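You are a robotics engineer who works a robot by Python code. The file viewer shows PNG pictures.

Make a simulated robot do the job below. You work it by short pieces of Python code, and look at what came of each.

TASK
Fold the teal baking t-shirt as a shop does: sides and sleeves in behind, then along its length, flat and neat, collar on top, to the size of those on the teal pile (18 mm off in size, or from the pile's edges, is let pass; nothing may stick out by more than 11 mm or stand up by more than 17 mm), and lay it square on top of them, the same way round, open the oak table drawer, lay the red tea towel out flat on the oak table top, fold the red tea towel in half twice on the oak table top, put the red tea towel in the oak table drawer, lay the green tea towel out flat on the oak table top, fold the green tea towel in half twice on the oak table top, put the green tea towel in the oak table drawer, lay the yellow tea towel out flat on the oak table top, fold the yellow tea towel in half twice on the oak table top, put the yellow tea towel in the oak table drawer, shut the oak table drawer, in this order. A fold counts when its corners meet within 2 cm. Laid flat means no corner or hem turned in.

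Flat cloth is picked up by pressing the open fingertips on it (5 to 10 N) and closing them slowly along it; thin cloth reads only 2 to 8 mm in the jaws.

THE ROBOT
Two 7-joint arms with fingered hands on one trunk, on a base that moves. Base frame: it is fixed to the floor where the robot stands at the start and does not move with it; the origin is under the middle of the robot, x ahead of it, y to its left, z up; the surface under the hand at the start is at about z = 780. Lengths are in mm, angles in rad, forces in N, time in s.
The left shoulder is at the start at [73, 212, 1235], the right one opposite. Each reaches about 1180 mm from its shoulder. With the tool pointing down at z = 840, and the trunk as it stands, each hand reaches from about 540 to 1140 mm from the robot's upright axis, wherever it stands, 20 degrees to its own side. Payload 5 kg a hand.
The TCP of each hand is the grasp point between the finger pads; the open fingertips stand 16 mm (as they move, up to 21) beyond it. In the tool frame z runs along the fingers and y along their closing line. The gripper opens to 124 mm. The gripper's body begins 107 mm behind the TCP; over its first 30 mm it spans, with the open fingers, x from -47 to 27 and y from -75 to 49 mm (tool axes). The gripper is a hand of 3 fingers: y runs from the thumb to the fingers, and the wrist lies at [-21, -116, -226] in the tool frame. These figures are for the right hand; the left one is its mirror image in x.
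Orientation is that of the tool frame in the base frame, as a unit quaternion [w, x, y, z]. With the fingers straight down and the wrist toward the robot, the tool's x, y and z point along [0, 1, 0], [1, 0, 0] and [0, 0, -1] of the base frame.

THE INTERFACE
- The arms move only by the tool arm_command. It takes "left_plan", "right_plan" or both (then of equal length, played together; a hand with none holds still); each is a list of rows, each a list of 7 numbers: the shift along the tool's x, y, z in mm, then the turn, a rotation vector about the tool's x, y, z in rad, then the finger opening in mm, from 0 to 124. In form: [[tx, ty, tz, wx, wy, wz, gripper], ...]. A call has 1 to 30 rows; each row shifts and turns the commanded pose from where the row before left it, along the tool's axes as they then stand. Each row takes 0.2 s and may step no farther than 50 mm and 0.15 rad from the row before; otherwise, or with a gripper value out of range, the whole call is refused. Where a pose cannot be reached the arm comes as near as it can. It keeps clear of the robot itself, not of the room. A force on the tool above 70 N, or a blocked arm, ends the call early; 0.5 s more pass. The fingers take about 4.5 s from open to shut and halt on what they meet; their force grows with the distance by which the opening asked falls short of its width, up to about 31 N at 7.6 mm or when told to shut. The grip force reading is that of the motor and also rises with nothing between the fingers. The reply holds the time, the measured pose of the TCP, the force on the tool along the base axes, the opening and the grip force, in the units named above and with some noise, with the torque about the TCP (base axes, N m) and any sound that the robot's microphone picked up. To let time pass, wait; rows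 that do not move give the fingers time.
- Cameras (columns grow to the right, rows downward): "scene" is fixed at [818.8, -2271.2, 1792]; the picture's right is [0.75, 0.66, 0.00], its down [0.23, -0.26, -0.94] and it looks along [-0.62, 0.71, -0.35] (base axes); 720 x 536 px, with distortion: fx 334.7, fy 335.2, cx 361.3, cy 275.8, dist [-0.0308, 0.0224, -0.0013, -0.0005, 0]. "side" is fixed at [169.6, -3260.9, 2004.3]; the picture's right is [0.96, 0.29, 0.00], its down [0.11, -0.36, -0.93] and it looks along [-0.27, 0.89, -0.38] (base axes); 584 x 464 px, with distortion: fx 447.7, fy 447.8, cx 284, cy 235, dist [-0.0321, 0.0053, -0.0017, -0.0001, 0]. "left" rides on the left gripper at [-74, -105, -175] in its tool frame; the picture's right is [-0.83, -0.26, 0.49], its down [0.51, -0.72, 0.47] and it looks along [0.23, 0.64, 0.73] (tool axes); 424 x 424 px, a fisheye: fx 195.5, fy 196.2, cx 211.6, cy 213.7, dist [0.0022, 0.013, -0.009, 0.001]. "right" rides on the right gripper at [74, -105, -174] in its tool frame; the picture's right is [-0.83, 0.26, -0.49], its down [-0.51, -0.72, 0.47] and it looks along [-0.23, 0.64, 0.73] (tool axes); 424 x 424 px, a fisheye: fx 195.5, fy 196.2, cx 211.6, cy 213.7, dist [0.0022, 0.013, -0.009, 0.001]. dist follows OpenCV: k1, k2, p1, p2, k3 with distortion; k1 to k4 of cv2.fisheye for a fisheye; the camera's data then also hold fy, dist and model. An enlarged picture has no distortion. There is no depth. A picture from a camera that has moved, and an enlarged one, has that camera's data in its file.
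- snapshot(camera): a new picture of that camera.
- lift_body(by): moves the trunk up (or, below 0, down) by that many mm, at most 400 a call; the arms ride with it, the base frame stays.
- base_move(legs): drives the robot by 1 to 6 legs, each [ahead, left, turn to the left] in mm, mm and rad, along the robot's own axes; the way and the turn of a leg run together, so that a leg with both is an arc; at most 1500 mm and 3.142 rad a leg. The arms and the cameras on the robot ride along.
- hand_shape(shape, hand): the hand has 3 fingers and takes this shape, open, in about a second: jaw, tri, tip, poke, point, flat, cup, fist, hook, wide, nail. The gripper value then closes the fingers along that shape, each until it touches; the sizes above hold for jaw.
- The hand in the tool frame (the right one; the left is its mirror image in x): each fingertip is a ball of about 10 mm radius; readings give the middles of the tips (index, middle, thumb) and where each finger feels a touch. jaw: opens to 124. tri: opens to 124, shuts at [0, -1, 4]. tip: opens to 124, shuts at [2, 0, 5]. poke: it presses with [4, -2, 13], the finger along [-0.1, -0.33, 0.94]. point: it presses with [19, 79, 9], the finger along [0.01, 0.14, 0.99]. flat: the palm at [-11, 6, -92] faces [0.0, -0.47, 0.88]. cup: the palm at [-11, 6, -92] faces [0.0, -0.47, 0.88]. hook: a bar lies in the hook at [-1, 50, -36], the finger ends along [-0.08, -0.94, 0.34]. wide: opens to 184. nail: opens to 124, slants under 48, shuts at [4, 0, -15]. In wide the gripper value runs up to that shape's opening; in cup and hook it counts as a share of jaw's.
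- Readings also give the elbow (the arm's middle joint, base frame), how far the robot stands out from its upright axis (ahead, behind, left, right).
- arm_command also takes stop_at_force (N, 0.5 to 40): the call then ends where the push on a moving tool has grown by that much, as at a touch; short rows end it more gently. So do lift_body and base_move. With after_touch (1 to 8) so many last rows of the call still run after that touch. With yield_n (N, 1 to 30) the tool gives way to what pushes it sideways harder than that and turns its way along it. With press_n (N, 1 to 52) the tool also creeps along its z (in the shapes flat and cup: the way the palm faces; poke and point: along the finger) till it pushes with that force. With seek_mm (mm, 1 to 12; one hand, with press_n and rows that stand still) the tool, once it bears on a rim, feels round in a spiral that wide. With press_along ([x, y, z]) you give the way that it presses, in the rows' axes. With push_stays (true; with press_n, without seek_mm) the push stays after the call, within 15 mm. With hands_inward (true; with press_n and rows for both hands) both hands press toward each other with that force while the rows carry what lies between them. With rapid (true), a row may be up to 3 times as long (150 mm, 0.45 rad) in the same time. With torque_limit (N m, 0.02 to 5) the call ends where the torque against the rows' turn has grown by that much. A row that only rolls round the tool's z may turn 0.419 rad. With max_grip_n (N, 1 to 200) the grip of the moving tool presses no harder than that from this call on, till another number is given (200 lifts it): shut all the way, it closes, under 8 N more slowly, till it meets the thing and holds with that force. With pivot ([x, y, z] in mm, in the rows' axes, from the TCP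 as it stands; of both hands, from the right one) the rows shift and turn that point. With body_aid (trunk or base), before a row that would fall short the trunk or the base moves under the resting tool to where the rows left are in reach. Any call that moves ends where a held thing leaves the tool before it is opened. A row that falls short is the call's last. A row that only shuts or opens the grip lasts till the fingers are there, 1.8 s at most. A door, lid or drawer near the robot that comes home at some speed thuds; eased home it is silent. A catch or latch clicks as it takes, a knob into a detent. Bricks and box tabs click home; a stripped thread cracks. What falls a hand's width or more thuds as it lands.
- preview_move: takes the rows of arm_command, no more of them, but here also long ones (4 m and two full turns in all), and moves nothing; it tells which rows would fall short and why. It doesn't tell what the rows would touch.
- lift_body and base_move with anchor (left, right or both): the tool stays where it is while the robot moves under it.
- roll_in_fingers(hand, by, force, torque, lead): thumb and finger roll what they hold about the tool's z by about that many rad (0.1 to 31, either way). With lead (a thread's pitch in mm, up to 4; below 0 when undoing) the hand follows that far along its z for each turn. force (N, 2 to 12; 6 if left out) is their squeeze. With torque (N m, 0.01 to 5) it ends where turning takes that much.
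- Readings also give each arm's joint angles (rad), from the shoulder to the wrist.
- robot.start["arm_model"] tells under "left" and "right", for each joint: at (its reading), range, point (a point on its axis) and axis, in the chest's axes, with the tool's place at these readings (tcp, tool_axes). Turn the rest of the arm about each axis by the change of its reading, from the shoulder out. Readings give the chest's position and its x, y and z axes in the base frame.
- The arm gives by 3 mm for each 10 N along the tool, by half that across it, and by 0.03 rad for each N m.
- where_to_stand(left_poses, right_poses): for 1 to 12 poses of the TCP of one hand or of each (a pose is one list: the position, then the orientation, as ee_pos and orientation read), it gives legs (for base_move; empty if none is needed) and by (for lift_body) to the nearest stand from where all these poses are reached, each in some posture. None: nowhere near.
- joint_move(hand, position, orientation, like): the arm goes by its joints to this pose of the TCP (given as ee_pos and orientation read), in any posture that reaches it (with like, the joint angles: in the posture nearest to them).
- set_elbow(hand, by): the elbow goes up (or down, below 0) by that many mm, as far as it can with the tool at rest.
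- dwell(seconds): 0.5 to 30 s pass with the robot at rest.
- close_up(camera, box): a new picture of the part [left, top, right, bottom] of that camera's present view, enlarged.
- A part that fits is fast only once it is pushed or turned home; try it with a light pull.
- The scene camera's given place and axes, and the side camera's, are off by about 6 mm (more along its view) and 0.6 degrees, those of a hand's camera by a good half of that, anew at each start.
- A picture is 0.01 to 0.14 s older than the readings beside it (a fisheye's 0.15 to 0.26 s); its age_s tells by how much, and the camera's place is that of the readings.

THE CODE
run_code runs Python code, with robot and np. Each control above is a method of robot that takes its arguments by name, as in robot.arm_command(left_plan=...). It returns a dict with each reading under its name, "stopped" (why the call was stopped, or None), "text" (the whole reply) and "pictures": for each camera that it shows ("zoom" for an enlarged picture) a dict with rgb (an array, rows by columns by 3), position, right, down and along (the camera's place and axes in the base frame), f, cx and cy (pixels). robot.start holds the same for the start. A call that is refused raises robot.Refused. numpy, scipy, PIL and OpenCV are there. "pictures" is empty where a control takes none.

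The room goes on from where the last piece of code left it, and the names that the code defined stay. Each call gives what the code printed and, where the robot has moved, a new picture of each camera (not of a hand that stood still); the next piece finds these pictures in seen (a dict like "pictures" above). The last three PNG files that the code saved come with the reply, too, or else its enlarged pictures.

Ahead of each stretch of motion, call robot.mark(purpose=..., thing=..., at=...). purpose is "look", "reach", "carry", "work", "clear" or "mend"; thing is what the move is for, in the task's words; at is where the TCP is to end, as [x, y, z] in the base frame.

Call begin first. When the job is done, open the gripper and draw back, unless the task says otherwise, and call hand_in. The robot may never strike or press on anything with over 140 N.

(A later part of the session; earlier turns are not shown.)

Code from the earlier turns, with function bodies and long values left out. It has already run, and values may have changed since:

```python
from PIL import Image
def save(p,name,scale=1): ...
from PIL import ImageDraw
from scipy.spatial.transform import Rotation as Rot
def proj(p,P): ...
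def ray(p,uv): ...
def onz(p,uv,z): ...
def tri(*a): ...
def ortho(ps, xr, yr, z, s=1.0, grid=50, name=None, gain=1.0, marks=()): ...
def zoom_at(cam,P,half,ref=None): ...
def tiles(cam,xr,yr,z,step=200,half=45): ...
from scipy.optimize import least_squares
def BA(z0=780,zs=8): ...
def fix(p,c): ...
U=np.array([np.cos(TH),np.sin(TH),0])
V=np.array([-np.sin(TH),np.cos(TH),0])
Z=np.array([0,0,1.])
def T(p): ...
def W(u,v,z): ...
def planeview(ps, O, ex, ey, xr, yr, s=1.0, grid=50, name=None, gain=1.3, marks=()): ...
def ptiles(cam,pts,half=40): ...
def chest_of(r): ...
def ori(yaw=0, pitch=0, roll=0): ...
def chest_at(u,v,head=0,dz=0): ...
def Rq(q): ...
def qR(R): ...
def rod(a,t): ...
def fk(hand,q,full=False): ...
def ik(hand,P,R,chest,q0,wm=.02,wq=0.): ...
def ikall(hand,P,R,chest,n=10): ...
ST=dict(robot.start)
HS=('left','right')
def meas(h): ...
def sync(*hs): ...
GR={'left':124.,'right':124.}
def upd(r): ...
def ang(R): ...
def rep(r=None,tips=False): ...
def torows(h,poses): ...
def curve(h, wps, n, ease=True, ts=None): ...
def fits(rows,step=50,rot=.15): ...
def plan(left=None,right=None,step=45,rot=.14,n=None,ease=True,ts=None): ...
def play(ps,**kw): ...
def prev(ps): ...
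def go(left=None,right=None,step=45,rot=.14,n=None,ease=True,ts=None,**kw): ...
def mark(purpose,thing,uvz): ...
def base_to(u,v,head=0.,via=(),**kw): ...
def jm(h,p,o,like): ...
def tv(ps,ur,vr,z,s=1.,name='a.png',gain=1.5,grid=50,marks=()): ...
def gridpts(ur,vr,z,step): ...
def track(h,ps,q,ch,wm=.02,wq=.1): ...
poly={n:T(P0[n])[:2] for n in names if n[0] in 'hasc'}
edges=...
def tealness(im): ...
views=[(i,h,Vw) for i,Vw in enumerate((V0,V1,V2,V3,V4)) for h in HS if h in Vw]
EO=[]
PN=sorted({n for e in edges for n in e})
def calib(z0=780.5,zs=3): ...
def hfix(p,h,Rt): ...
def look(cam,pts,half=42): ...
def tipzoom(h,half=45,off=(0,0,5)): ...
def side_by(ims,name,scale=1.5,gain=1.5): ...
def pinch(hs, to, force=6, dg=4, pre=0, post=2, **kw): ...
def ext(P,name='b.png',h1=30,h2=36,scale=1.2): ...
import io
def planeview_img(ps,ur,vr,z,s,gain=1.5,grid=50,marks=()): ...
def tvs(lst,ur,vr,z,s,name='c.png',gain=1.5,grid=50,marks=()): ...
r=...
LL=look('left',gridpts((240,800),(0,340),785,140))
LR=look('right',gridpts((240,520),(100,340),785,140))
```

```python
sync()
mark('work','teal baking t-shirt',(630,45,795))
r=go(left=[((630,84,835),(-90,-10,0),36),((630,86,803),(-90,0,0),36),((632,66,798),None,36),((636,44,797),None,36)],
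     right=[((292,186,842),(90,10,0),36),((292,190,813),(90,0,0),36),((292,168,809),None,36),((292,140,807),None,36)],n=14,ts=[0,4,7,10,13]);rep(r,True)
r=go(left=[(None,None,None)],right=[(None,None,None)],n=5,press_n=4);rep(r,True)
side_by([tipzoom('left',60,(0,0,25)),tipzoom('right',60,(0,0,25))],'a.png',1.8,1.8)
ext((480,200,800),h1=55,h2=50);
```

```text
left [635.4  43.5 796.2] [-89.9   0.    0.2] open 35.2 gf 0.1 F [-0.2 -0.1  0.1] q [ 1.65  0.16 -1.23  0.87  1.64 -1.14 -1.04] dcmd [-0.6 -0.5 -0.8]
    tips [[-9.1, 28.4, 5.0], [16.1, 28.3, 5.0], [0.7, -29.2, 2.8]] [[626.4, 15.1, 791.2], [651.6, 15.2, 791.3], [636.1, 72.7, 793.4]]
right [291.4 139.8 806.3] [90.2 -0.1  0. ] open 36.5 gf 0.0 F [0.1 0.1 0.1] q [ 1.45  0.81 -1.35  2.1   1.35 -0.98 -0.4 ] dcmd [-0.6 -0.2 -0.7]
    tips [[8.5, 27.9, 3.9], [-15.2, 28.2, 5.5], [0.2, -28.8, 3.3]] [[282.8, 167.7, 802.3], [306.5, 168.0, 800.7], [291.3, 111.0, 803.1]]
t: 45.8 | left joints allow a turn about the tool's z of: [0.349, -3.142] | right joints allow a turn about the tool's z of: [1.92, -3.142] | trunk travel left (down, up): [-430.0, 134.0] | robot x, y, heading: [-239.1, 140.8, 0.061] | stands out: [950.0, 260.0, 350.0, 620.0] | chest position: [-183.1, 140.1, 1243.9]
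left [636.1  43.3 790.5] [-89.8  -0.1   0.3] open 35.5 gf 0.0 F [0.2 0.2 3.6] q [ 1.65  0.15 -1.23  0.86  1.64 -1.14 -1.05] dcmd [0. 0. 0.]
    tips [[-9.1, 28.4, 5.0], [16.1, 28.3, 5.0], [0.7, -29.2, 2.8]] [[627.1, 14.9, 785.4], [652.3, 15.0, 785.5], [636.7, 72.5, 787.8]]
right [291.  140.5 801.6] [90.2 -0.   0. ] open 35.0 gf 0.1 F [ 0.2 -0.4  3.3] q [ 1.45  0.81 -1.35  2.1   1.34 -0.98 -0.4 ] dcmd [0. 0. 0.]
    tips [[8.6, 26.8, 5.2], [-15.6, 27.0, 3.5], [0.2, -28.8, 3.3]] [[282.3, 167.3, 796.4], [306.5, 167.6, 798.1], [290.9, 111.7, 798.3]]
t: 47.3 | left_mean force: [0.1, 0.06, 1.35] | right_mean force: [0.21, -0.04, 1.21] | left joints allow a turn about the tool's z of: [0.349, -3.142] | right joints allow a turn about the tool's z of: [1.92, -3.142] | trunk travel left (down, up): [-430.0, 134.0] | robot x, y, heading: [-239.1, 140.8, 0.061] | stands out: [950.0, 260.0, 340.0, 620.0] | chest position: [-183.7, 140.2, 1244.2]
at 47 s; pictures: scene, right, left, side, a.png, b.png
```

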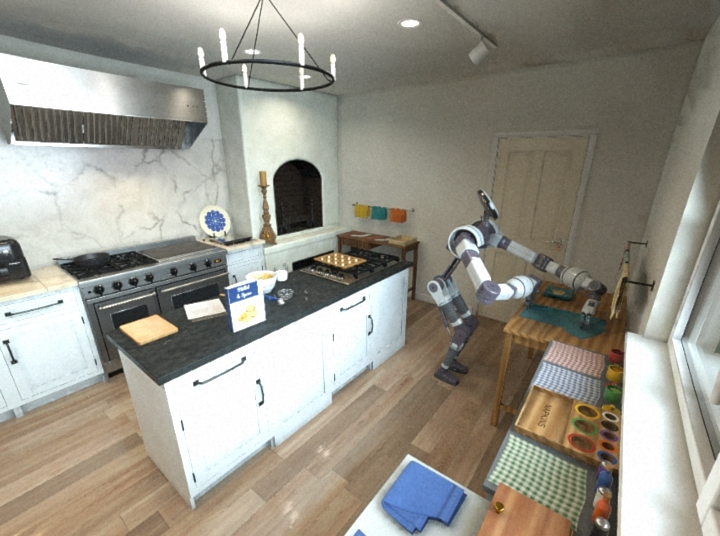

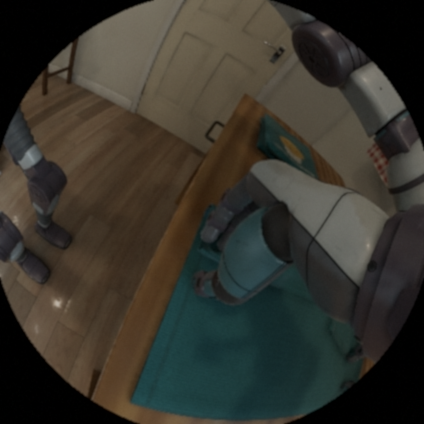

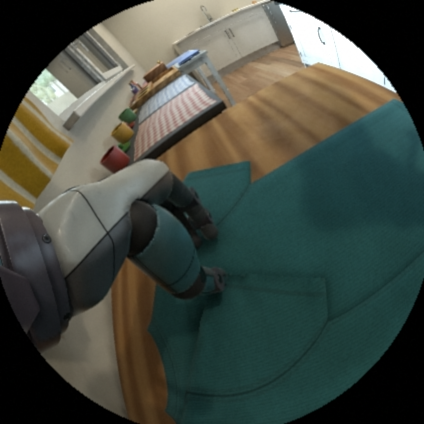

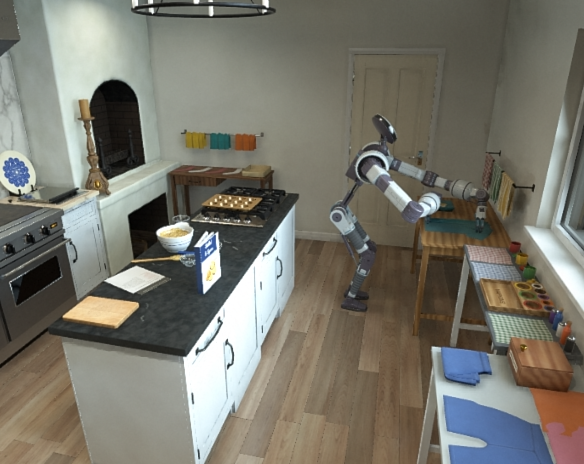

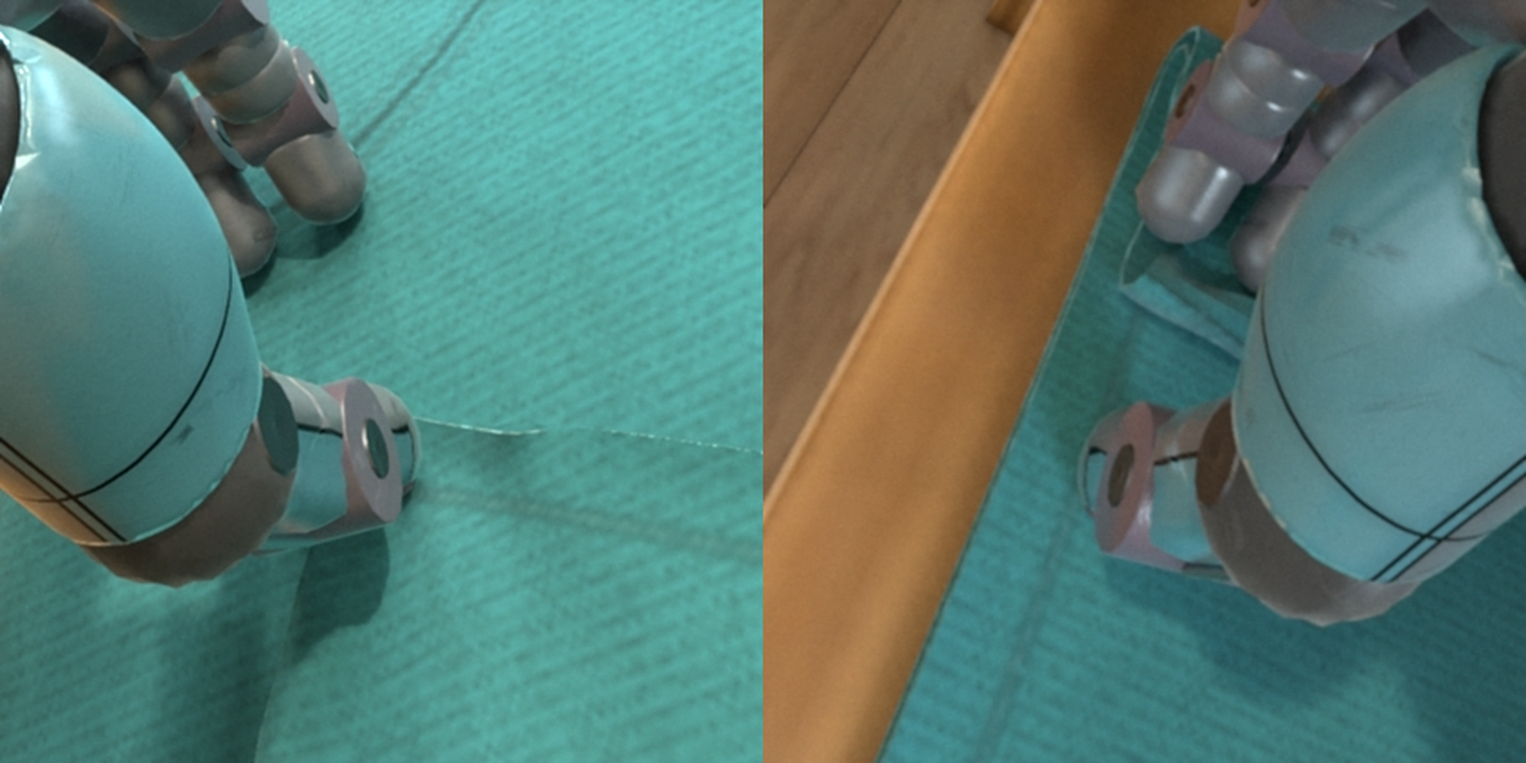

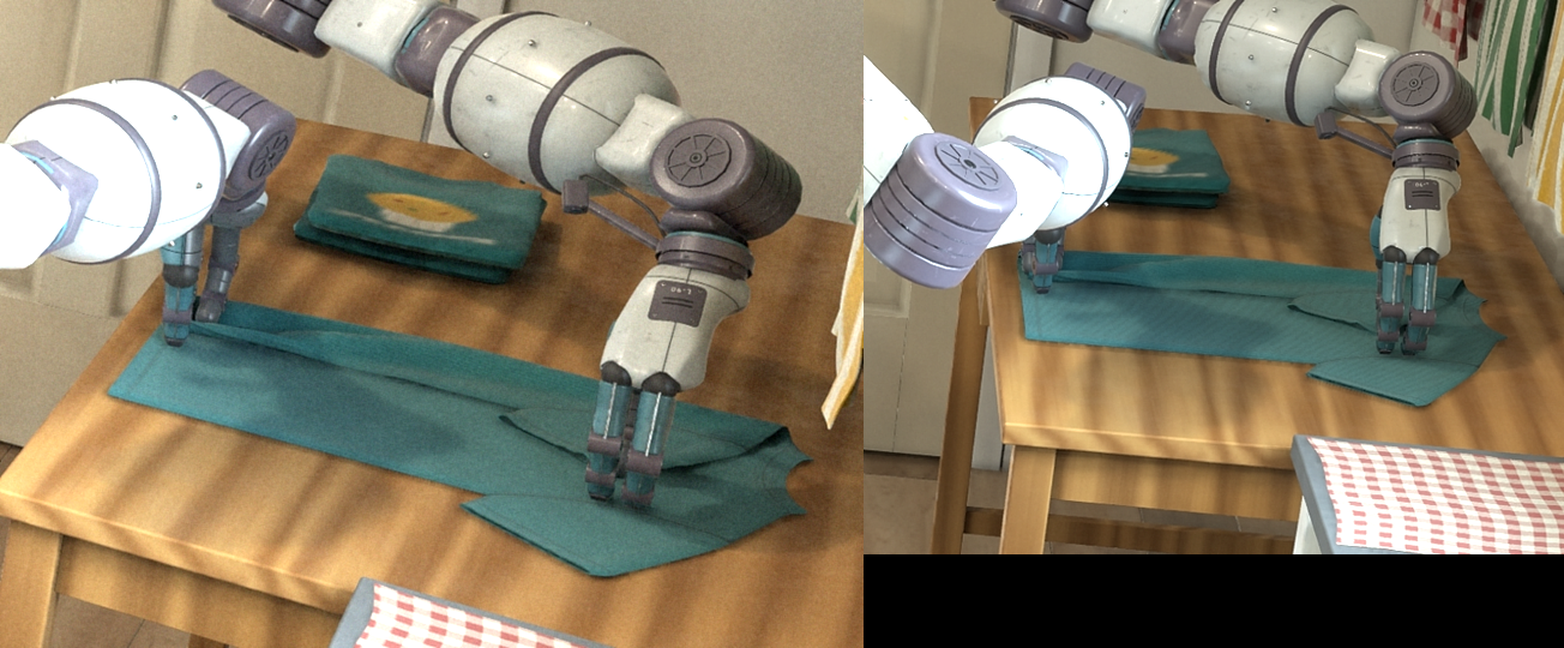

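```python
mark('reach','teal baking t-shirt',(639,-107,830))
ps=plan(right=[((291,136,806),None,None),((292,112,805),None,None),((315,40,860),None,None),((470,-115,900),None,None),((639,-107,832),(90,0,0),34)],
        left=[((636,44,810),None,None),((630,55,850),None,None),((580,110,900),None,None),((440,130,910),None,None),((286,-10,832),(-90,0,0),34)],n=22,ts=[0,1.5,4,8,13,20])
prev(ps);r=play(ps);rep(r,True)
LL=look('left',gridpts((240,520),(-100,340),785,140));LR=look('right',gridpts((240,800),(-150,270),785,140))
tvs([LL,LR],(220,800),(-200,350),781,1.3,marks=[(646,-135),(266,-34)])
ext((480,200,800),h1=55,h2=50);
```

```text
22 rows: every row is in reach
left fingertips at the last pose, as now bent (base frame): [[279.0, -21.0, 827.0], [304.0, -20.0, 827.0], [285.0, 36.0, 829.0]]
right fingertips at the last pose, as now bent (base frame): [[635.0, -43.0, 825.0], [658.0, -42.0, 826.0], [646.0, -99.0, 826.0]]
Traceback (most recent call last):
  File "code24", line 5, in <module>
    prev(ps);r=play(ps);rep(r,True)
               ~~~~^^^^
  File "code9", line 54, in play
    r=upd(robot.arm_command(**a,**kw))
          ~~~~~~~~~~~~~~~~~^^^^^^^^^^
Refused: row 11 steps farther than a row can; nothing moved
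at 47 s; pictures: scene, side
```

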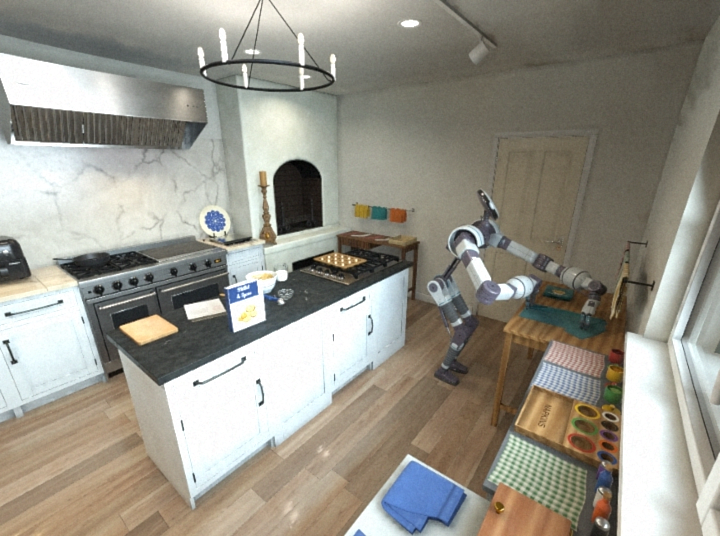

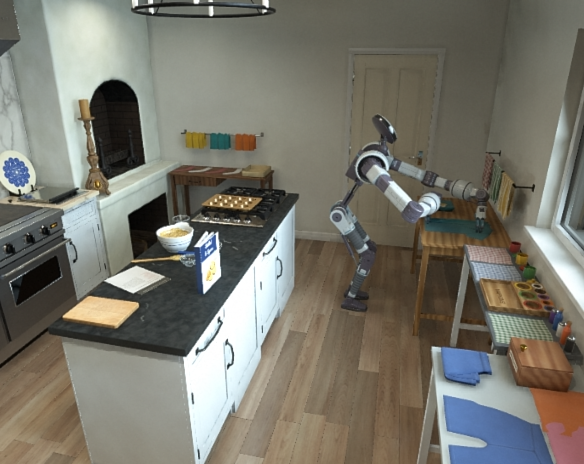

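```python
def plan(left=None,right=None,step=45,rot=.14,n=None,ease=True,ts=None):
    w={h:x for h,x in(('left',left),('right',right)) if x}
    for k in range(n or 1,200):
        ps={h:curve(h,w[h],k,ease,ts) for h in w}
        if all(fits(torows(h,ps[h]),step,rot) for h in w): return ps
mark('reach','teal baking t-shirt',(639,-107,830))
ps=plan(right=[((291,136,806),None,None),((292,112,805),None,None),((315,40,860),None,None),((470,-115,900),None,None),((639,-107,832),(90,0,0),34)],
        left=[((636,44,810),None,None),((630,55,850),None,None),((580,110,900),None,None),((440,130,910),None,None),((286,-10,832),(-90,0,0),34)],n=22,ts=[0,1.5,4,7.5,14,21],step=49)
r=play(ps);rep(r,True)
LL=look('left',gridpts((240,520),(-100,340),785,140));LR=look('right',gridpts((240,800),(-150,270),785,140))
tvs([LL,LR],(220,800),(-200,350),781,1.3,marks=[(646,-135),(266,-34)])
ext((480,200,800),h1=55,h2=50);
```

```text
left [286.   -9.5 831.5] [-89.9   0.3  -0. ] open 34.9 gf 0.0 F [-0.1 -0.4  0.5] q [ 1.5   0.45 -1.37  2.    1.18 -1.07 -0.12] dcmd [ 0.   0.5 -0.5]
    tips [[-9.0, 26.9, 5.1], [15.9, 26.4, 5.2], [0.4, -28.4, 3.0]] [[277.1, -36.5, 826.6], [302.0, -35.9, 826.5], [286.4, 18.8, 828.3]]
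right [ 638.9 -106.5  830.3] [89.9 -0.1  0.3] open 35.8 gf 0.0 F [ 0.1  0.3 -0.2] q [ 1.66  0.61 -1.17  0.94  1.85 -1.37 -1.38] dcmd [-0.1  0.5 -1.7]
    tips [[8.6, 26.8, 5.2], [-16.1, 26.4, 5.0], [0.2, -28.3, 2.7]] [[630.3, -79.7, 825.1], [655.0, -80.2, 825.2], [638.6, -134.8, 827.7]]
t: 52.2 | left joints allow a turn about the tool's z of: [3.142, -2.618] | right joints allow a turn about the tool's z of: [4.363, -0.873] | trunk travel left (down, up): [-430.0, 134.0] | robot x, y, heading: [-239.1, 140.8, 0.061] | stands out: [940.0, 260.0, 470.0, 540.0] | chest position: [-183.0, 140.3, 1244.7]
at 52 s; pictures: scene, right, left, side, c.png, b.png
```

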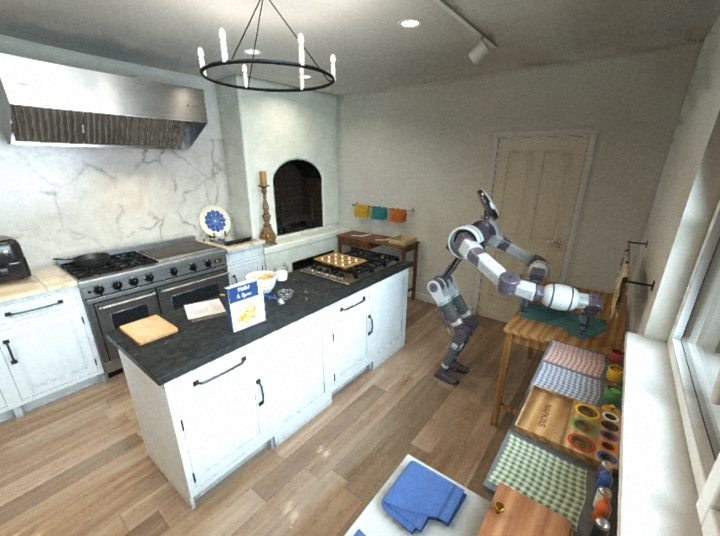

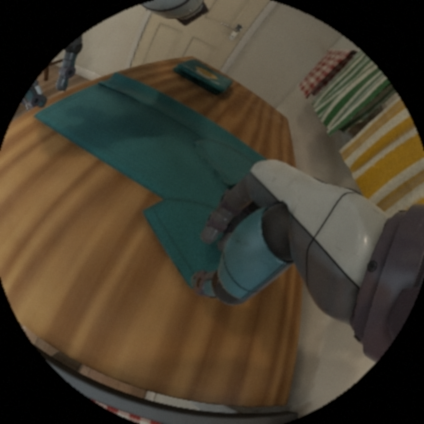

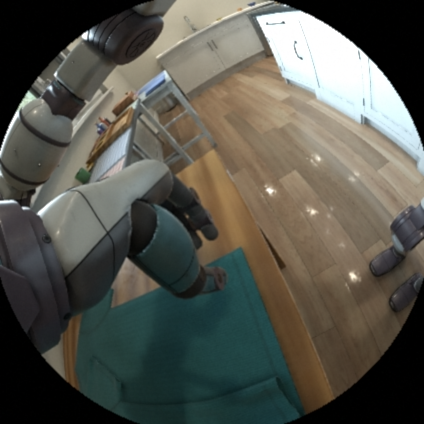

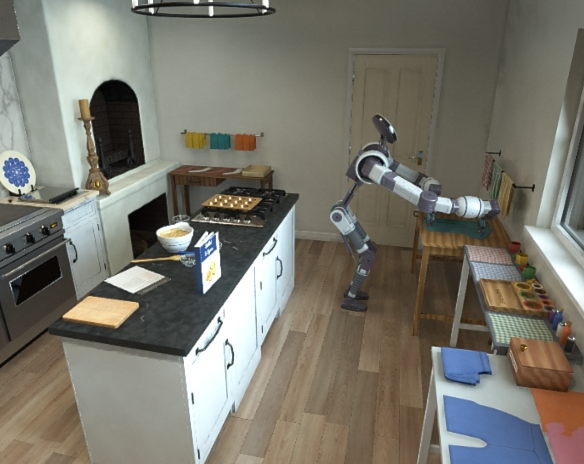

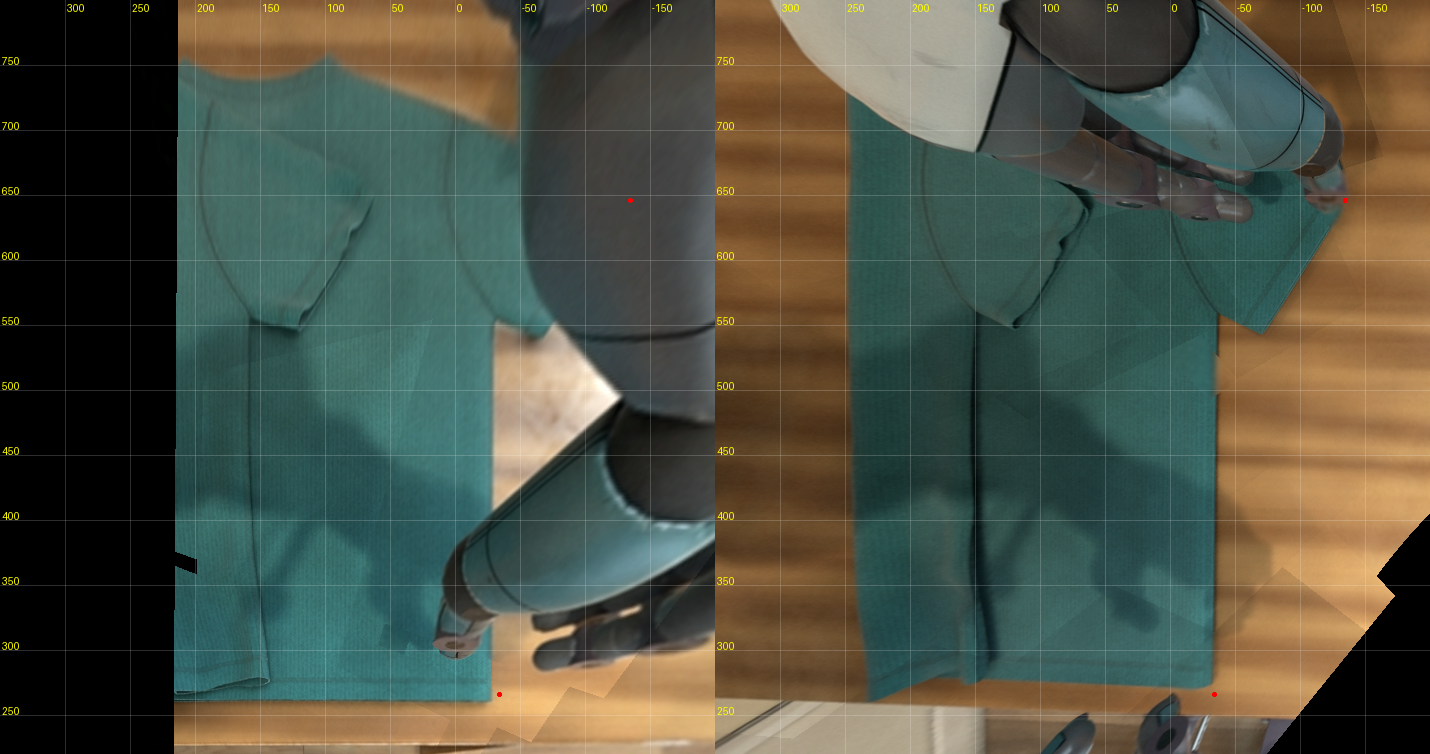

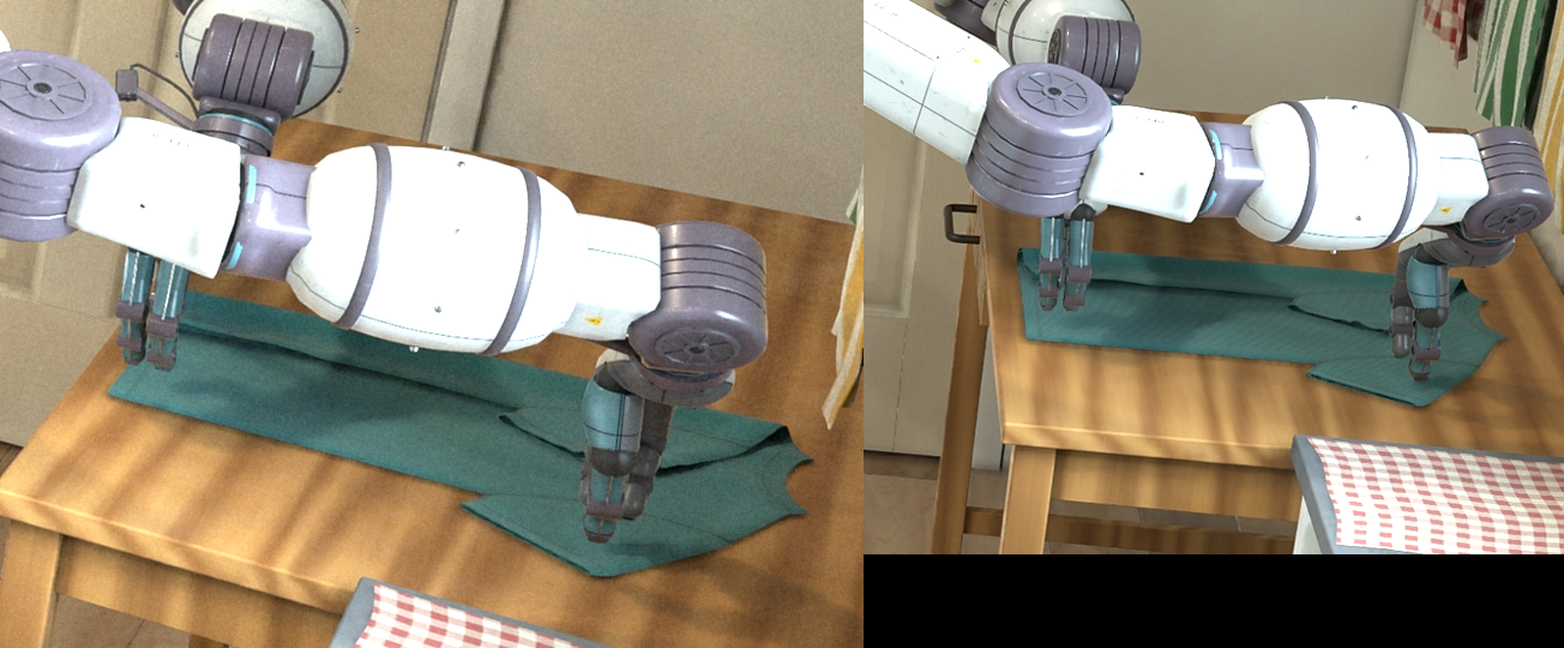

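```python
def overlay(h,half=45,fixit=False,zt=None):
    p,R=meas(h);z=tipzoom(h,half,(0,0,15));zz=hfix(z,h,R) if fixit else z
    I=Image.fromarray(np.clip(z['rgb']*1.8,0,255).astype(np.uint8)).resize((848,848),Image.LANCZOS);D=ImageDraw.Draw(I)
    for t in ST[h+'_fingertips']:
        c=p+R@np.array(t);d=c-zz['position'];d/=np.linalg.norm(d);a=np.cross(d,Z);a/=np.linalg.norm(a);b=np.cross(d,a)
        uv=proj(zz,[c+10*(a*np.cos(k)+b*np.sin(k)) for k in np.linspace(0,6.29,30)])*2+.5
        D.line([tuple(x) for x in uv],fill=(255,0,0))
        if zt is not None:
            uv=proj(zz,[c[0],c[1],zt])*2+.5;D.ellipse([uv[0]-3,uv[1]-3,uv[0]+3,uv[1]+3],fill=(255,255,0))
    return np.array(I)
side_by([overlay('left',zt=776),overlay('right',zt=780)],'a.png',1,1)
```

```text
at 52 s; pictures: a.png
```

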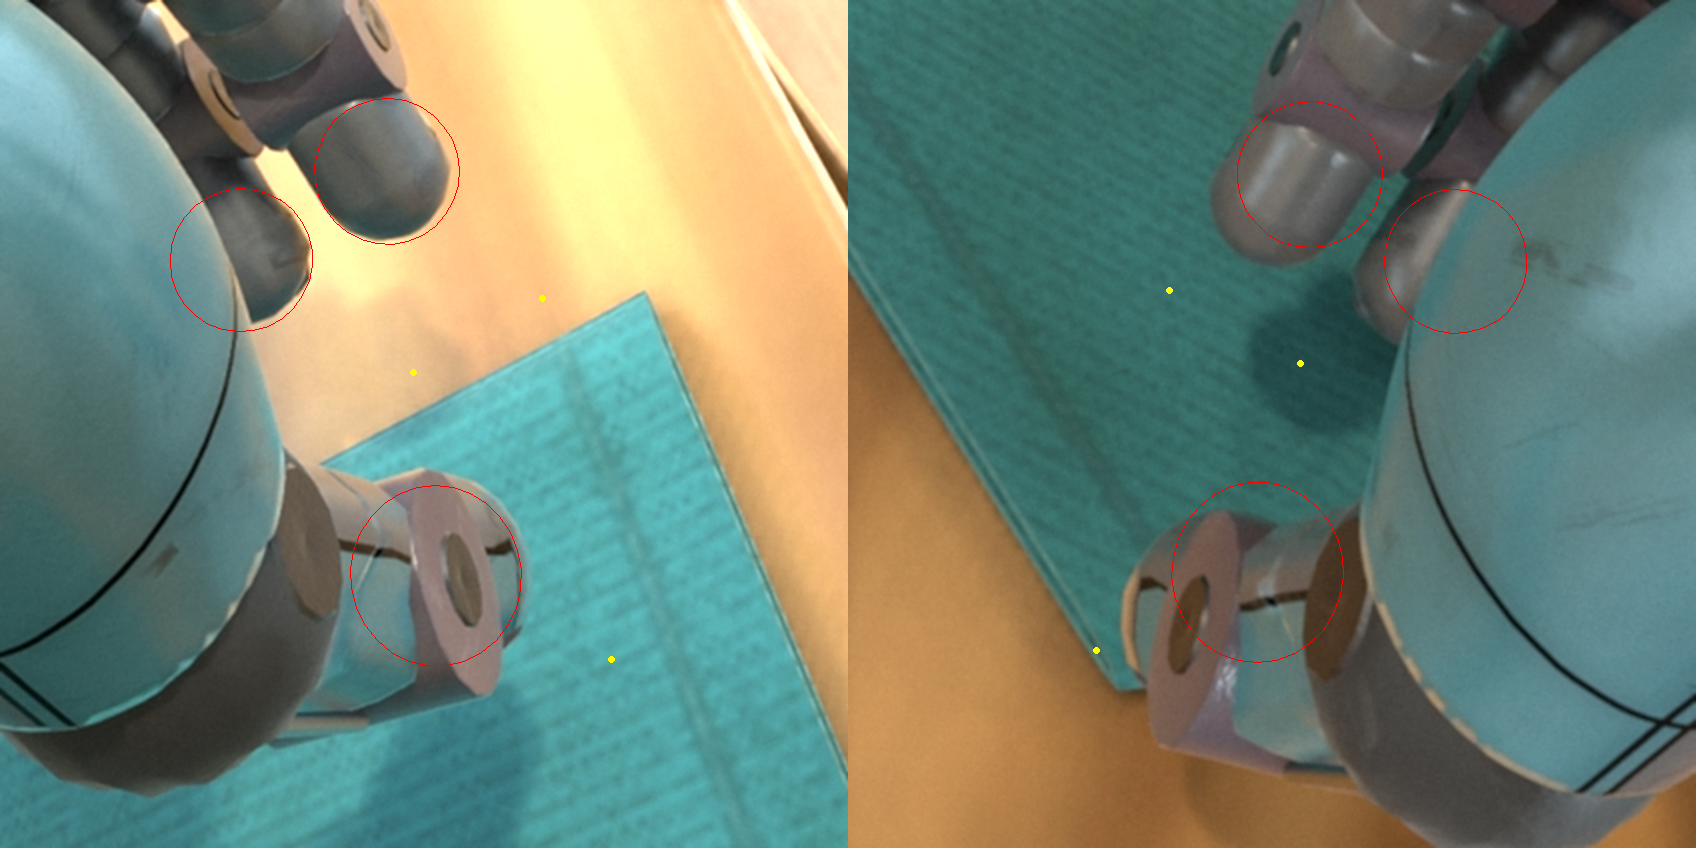

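```python
TIPO={}
for h,o in(('left',[(379,167),(237,253)]),('right',[(433,196),(578,284)])):
    p,R=meas(h);z=tipzoom(h,45,(0,0,15));TIPO[h]=[]
    for t,uv in zip(ST[h+'_fingertips'],o):
        oo,d=ray(z,(np.array(uv)-.5)/2);TIPO[h].append((R.T@(oo-p),R.T@d,np.array(t)))
def calib2(z0=778.5,zs=3):
    nv=len(views)
    def un(x): return {h:x[6*k:6*k+6] for k,h in enumerate(HS)},x[12:12+6*nv].reshape(nv,6),x[12+6*nv],{n:x[13+6*nv+2*k:15+6*nv+2*k] for k,n in enumerate(PN)}
    E=[[(ei,P) for v,ei,P in EO if v==vi] for vi in range(nv)]
    def res(x):
        HE,AE,z,PP=un(x);r=[[(z-z0-3)/zs]]
        for h in HS:
            r+=[HE[h][:3]/2.5,HE[h][3:]/np.radians(.3)]
            for o,d,t in TIPO[h]:
                d2=Rot.from_rotvec(HE[h][3:]).apply(d);w=t-o-HE[h][:3];r.append((w-d2*(w@d2))/.7)
        for vi,(i,h,Vw) in enumerate(views):
            r+=[AE[vi,:3]/2.5,AE[vi,3:]/np.radians(.25)]
            Rt=Vw['pose'][h][1];o=Vw[h][0]['position'];P=np.array([p for _,p in E[vi]])
            D=Rot.from_rotvec(Rt@HE[h][3:]+AE[vi,3:]).apply(P-o);o2=o+Rt@HE[h][:3]+AE[vi,:3]
            Q=o2+D*((z-o2[2])/D[:,2])[:,None];Q=np.c_[Q@U,Q@V]
            A_=np.array([PP[edges[e][0]] for e,_ in E[vi]]);B_=np.array([PP[edges[e][1]] for e,_ in E[vi]]);d=B_-A_;d/=np.linalg.norm(d,axis=1)[:,None]
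            r.append(((Q-A_)[:,0]*d[:,1]-(Q-A_)[:,1]*d[:,0])/2.)
        for n in PN: r.append((PP[n]-poly[n])/15)
        return np.concatenate(r)
    x=np.zeros(13+6*nv+2*len(PN));x[12+6*nv]=z0;x[13+6*nv:]=np.concatenate([poly[n] for n in PN])
    s=least_squares(res,x,x_scale='jac',loss='soft_l1');return un(s.x),s.cost
(HE,AE,zc,PP),c=calib2();print(c,zc)
for h in HS: print(h,HE[h][:3].round(1),np.degrees(HE[h][3:]).round(2))
for (i,h,_),a in zip(views,AE): print(i,h,a[:3].round(1),np.degrees(a[3:]).round(2))
print({n:p.round(1).tolist() for n,p in PP.items()})
LL=look('left',[W(266,-34,778)],45);LR=look('right',[W(646,-135,780)],45)
side_by([planeview_img(LL,(230,380),(-90,60),777,4,1.5,10),planeview_img(LR,(560,710),(-180,-30),781,4,1.8,10)],'a.png',1,1)
```

```text
38.6935038374356 778.3484204560891
left [-1.3 -4.3 -1.9] [-0.37 -0.11  0.03]
right [-3.4  6.9  0.3] [0.2  0.06 0.03]
0 left [-0.5  0.2  0.7] [-0.24 -0.07 -0.16]
0 right [-1.1  1.  -5.8] [0.08 0.07 0.01]
1 left [-0.9 -0.8  1.6] [-0.26 -0.09 -0.18]
1 right [ 1.4 -0.4 -0.2] [ 0.03  0.28 -0.07]
2 left [0.8 1.  0.6] [-0.03 -0.4   0.45]
2 right [-8.2  1.6 -0.6] [0.04 0.13 0.15]
3 left [ 1.9 -3.8  1. ] [ 0.   -0.21  0.1 ]
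4 left [ 1.  -0.8  1.3] [-0.05 -0.07 -0.05]
{'aL': [555.4, 328.8], 'aR': [557.2, -34.2], 'hL': [265.0, 327.8], 'hR': [265.6, -35.3], 'shL': [721.1, 302.7], 'shR': [720.0, -11.9], 'slL': [550.3, 370.4], 'slR': [545.7, -74.3], 'suL': [646.9, 431.4], 'suR': [646.1, -136.8]}
at 52 s; pictures: a.png
```

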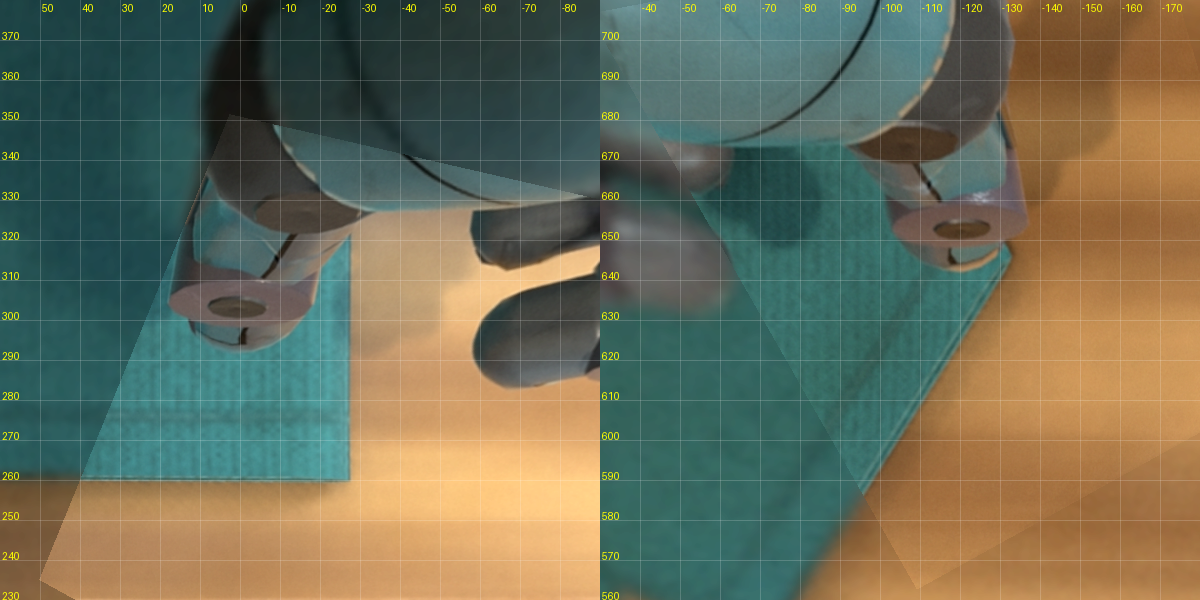

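```python
def pinch2(hs,force=6,pre=2,post=3,dg=4,**kw):
    # press, close slowly to 16 with the tool following one fingertip, then shut
    n=max(int(np.ceil((GR[h]-16)/dg)) for h in hs);a={}
    for h,k in hs.items():
        g=np.linspace(GR[h],16,n+1);tot=k*(GR[h]-16+12)
        rows=[[0,0,0,0,0,0,float(g[0])]]*pre+[[0,float(tot/n),0,0,0,0,float(g[i+1])] for i in range(n)]+[[0,0,0,0,0,0,x] for x in(10.,4.)]+[[0,0,0,0,0,0,0.]]*post
        a[h+'_plan']=rows;GR[h]=0
    r=upd(robot.arm_command(**a,press_n=force,**kw));sync(*hs);return r
sync()
mark('reach','teal baking t-shirt',(640,-103,797))
r=go(left=[((283,-9,795),(-90,0,0),34)],right=[((640,-103,799),(90,0,0),34)],n=5)
r=go(left=[(None,None,None)],right=[(None,None,None)],n=5,press_n=6);rep(r,True)
if min(ST[h+'_contact_force'][2] for h in HS)>3:
    mark('work','teal baking t-shirt',(640,-80,832))
    r=pinch2({'left':-.5,'right':.5},pre=0);rep(r,True)
    r=go(left=[((283,12,822),(-90,0,0),0)],right=[((640,-78,834),(90,0,0),0)],n=5);rep(r,True)
side_by([tipzoom('left',60,(0,0,25)),tipzoom('right',60,(0,0,25))],'a.png')
```

```text
left [282.4  -8.5 791.8] [-89.9  -0.4  -0.2] open 32.6 gf 0.0 F [-0.3  0.   7.3] q [ 1.46  0.45 -1.4   1.96  1.13 -1.04 -0.15] dcmd [0. 0. 0.]
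    tips [[-9.0, 26.9, 5.1], [15.9, 26.4, 5.2], [-0.1, -27.6, 4.0]] [[273.4, -35.4, 786.6], [298.3, -34.9, 786.4], [282.2, 19.1, 788.0]]
right [ 640.  -102.8  800.2] [90.3  0.5 -0.2] open 34.2 gf 0.1 F [ 0.1 -0.3  5.8] q [ 1.64  0.59 -1.19  0.9   1.87 -1.34 -1.43] dcmd [0. 0. 0.]
    tips [[8.0, 26.2, 4.9], [-16.2, 26.5, 4.5], [0.2, -28.3, 2.7]] [[631.9, -76.6, 795.5], [656.1, -76.2, 796.0], [640.0, -131.1, 797.3]]
t: 55.2 | left_mean force: [-0.3, 0.04, 4.17] | right_mean force: [0.53, -0.18, 5.37] | left joints allow a turn about the tool's z of: [3.142, -1.745] | right joints allow a turn about the tool's z of: [4.363, -0.698] | trunk travel left (down, up): [-430.0, 134.0] | robot x, y, heading: [-239.1, 140.8, 0.061] | stands out: [940.0, 260.0, 460.0, 540.0] | chest position: [-184.3, 140.4, 1244.2]
left [282.3   6.1 790.7] [-89.9   0.2  -0.2] open 3.4 gf 31.2 F [-2.   0.3  7.9] q [ 1.45  0.48 -1.39  1.98  1.15 -1.03 -0.18] dcmd [0. 0. 0.]
    tips [[-6.6, 9.9, 4.1], [14.4, 8.0, 3.2], [0.4, 0.8, -0.8]] [[275.7, -3.8, 786.7], [296.7, -1.9, 787.5], [282.7, 5.3, 791.5]]
right [639.6 -88.3 798.6] [90.2  0.2 -0.1] open 4.2 gf 31.4 F [-0.1 -0.2  6. ] q [ 1.64  0.58 -1.19  0.91  1.85 -1.33 -1.41] dcmd [0. 0. 0.]
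    tips [[11.8, 7.9, 2.7], [-15.1, 5.7, 1.1], [0.9, -5.5, 1.9]] [[627.8, -80.5, 795.9], [654.7, -82.6, 797.6], [638.8, -93.8, 796.7]]
t: 57.9 | left_mean force: [-0.4, -1.03, 7.08] | right_mean force: [0.92, -0.49, 6.24] | left joints allow a turn about the tool's z of: [3.142, -1.745] | right joints allow a turn about the tool's z of: [4.363, -0.698] | trunk travel left (down, up): [-430.0, 134.0] | robot x, y, heading: [-239.1, 140.9, 0.061] | stands out: [940.0, 260.0, 480.0, 530.0] | chest position: [-184.4, 140.6, 1244.2]
left [284.3  12.2 818.2] [-89.8  -0.5   0.1] open 1.8 gf 31.0 F [-0.1 -0.7 -0.3] q [ 1.48  0.5  -1.37  2.02  1.17 -1.07 -0.15] dcmd [ 1.3  0.2 -3.8]
    tips [[-3.4, 11.3, 5.7], [15.8, 6.9, 3.2], [2.6, 0.1, -1.5]] [[281.0, 0.9, 812.4], [300.1, 5.4, 815.0], [286.9, 12.1, 819.7]]
right [640.6 -78.1 830.7] [89.7  0.1 -0.1] open 0.0 gf 31.6 F [-0.3  0.   0.1] q [ 1.66  0.59 -1.17  0.97  1.84 -1.34 -1.34] dcmd [ 0.6 -0.1 -3.3]
    tips [[10.4, 9.5, 4.6], [-16.6, 3.5, 2.7], [2.2, -5.8, 2.0]] [[630.3, -68.5, 826.1], [657.3, -74.7, 828.0], [638.4, -83.9, 828.7]]
t: 59.6 | left joints allow a turn about the tool's z of: [3.142, -1.745] | right joints allow a turn about the tool's z of: [4.189, -0.873] | trunk travel left (down, up): [-430.0, 134.0] | robot x, y, heading: [-239.1, 140.8, 0.061] | stands out: [940.0, 260.0, 480.0, 540.0] | chest position: [-182.9, 140.4, 1243.9]
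at 60 s; pictures: scene, right, left, side, a.png
```

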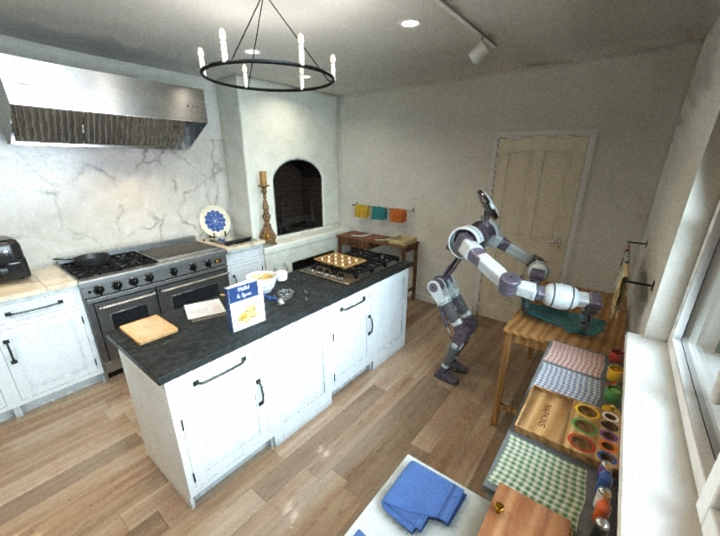

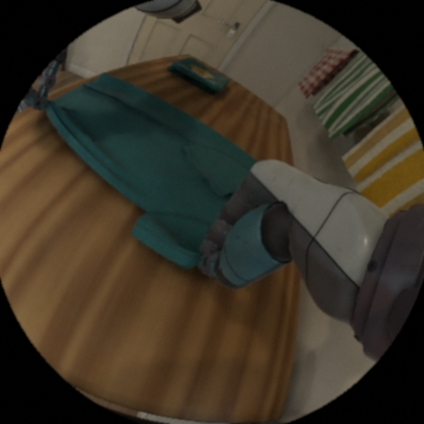

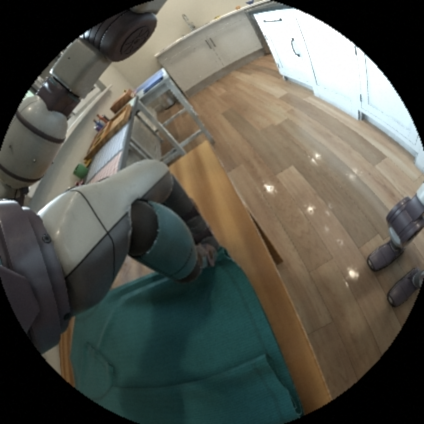

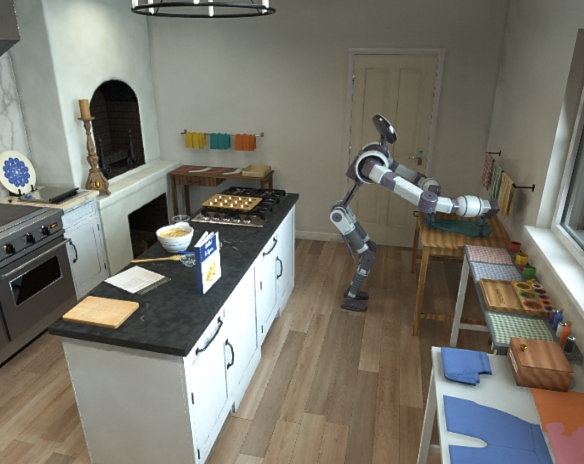

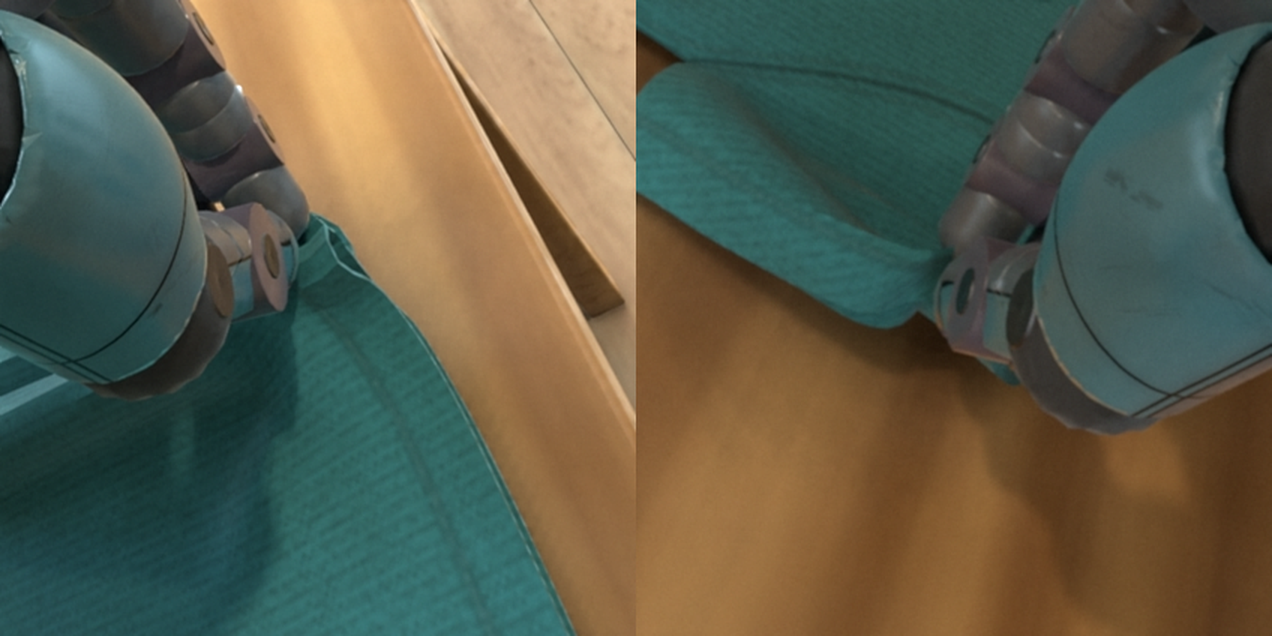

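```python
sync()
ps=plan(right=[((640,-38,884),(90,-5,0),0),((640,51,916),(90,-15,0),0),((640,138,884),(90,-27,0),0),((640,196,816),(90,-42,0),0)],
        left=[((284,30,833),(-90,8,0),0),((284,58,838),(-90,20,0),0),((284,88,828),(-90,32,0),0),((284,112,803),(-90,45,0),0)],n=20,ts=[0,1,2.2,3.4,4.6])
prev(ps)
mark('work','teal baking t-shirt',(640,196,816))
r=play(ps);rep(r,True)
side_by([tipzoom('left',50,(0,0,25)),tipzoom('right',60,(0,0,25))],'a.png',1.8,1.8)
LR=look('right',gridpts((240,800),(0,280),785,140))
tvs([LR],(220,800),(-50,350),788,2,gain=1.8)
```

```text
20 rows: every row is in reach
left fingertips at the last pose, as now bent (base frame): [[274.0, 117.0, 807.0], [294.0, 122.0, 806.0], [279.0, 129.0, 803.0]]
right fingertips at the last pose, as now bent (base frame): [[617.0, 236.0, 805.0], [642.0, 234.0, 810.0], [626.0, 228.0, 816.0]]
left [284.7 111.7 803.2] [-90.6  45.2   0.2] open 1.6 gf 30.7 F [-0.1  0.1 -0.2] q [ 0.9   0.78 -0.92  1.93  2.17 -0.7  -1.44] dcmd [ 0.7 -0.3  0.2]
    tips [[-3.4, 11.3, 5.7], [15.8, 6.9, 3.2], [2.6, 0.1, -1.5]] [[281.2, 99.8, 807.2], [300.5, 104.5, 805.9], [287.3, 112.7, 804.3]]
right [638.7 195.5 813.9] [ 90.5 -42.5   0.2] open 0.0 gf 31.2 F [-0.  -0.1  0.1] q [ 1.84 -0.07 -1.58  0.63  1.37 -1.47 -0.86] dcmd [-1.3 -0.5 -2.1]
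    tips [[9.0, 8.7, 5.4], [-16.6, 3.5, 2.7], [1.3, -4.8, 1.6]] [[629.7, 198.2, 804.1], [655.3, 196.4, 809.5], [637.5, 190.9, 816.0]]
t: 67.5 | left joints allow a turn about the tool's z of: [2.618, -0.524] | right joints allow a turn about the tool's z of: [2.618, -0.175] | trunk travel left (down, up): [-430.0, 134.0] | robot x, y, heading: [-239.1, 140.8, 0.061] | stands out: [940.0, 260.0, 620.0, 280.0] | chest position: [-183.2, 140.5, 1244.3]
at 68 s; pictures: scene, right, left, side, a.png, c.png
```

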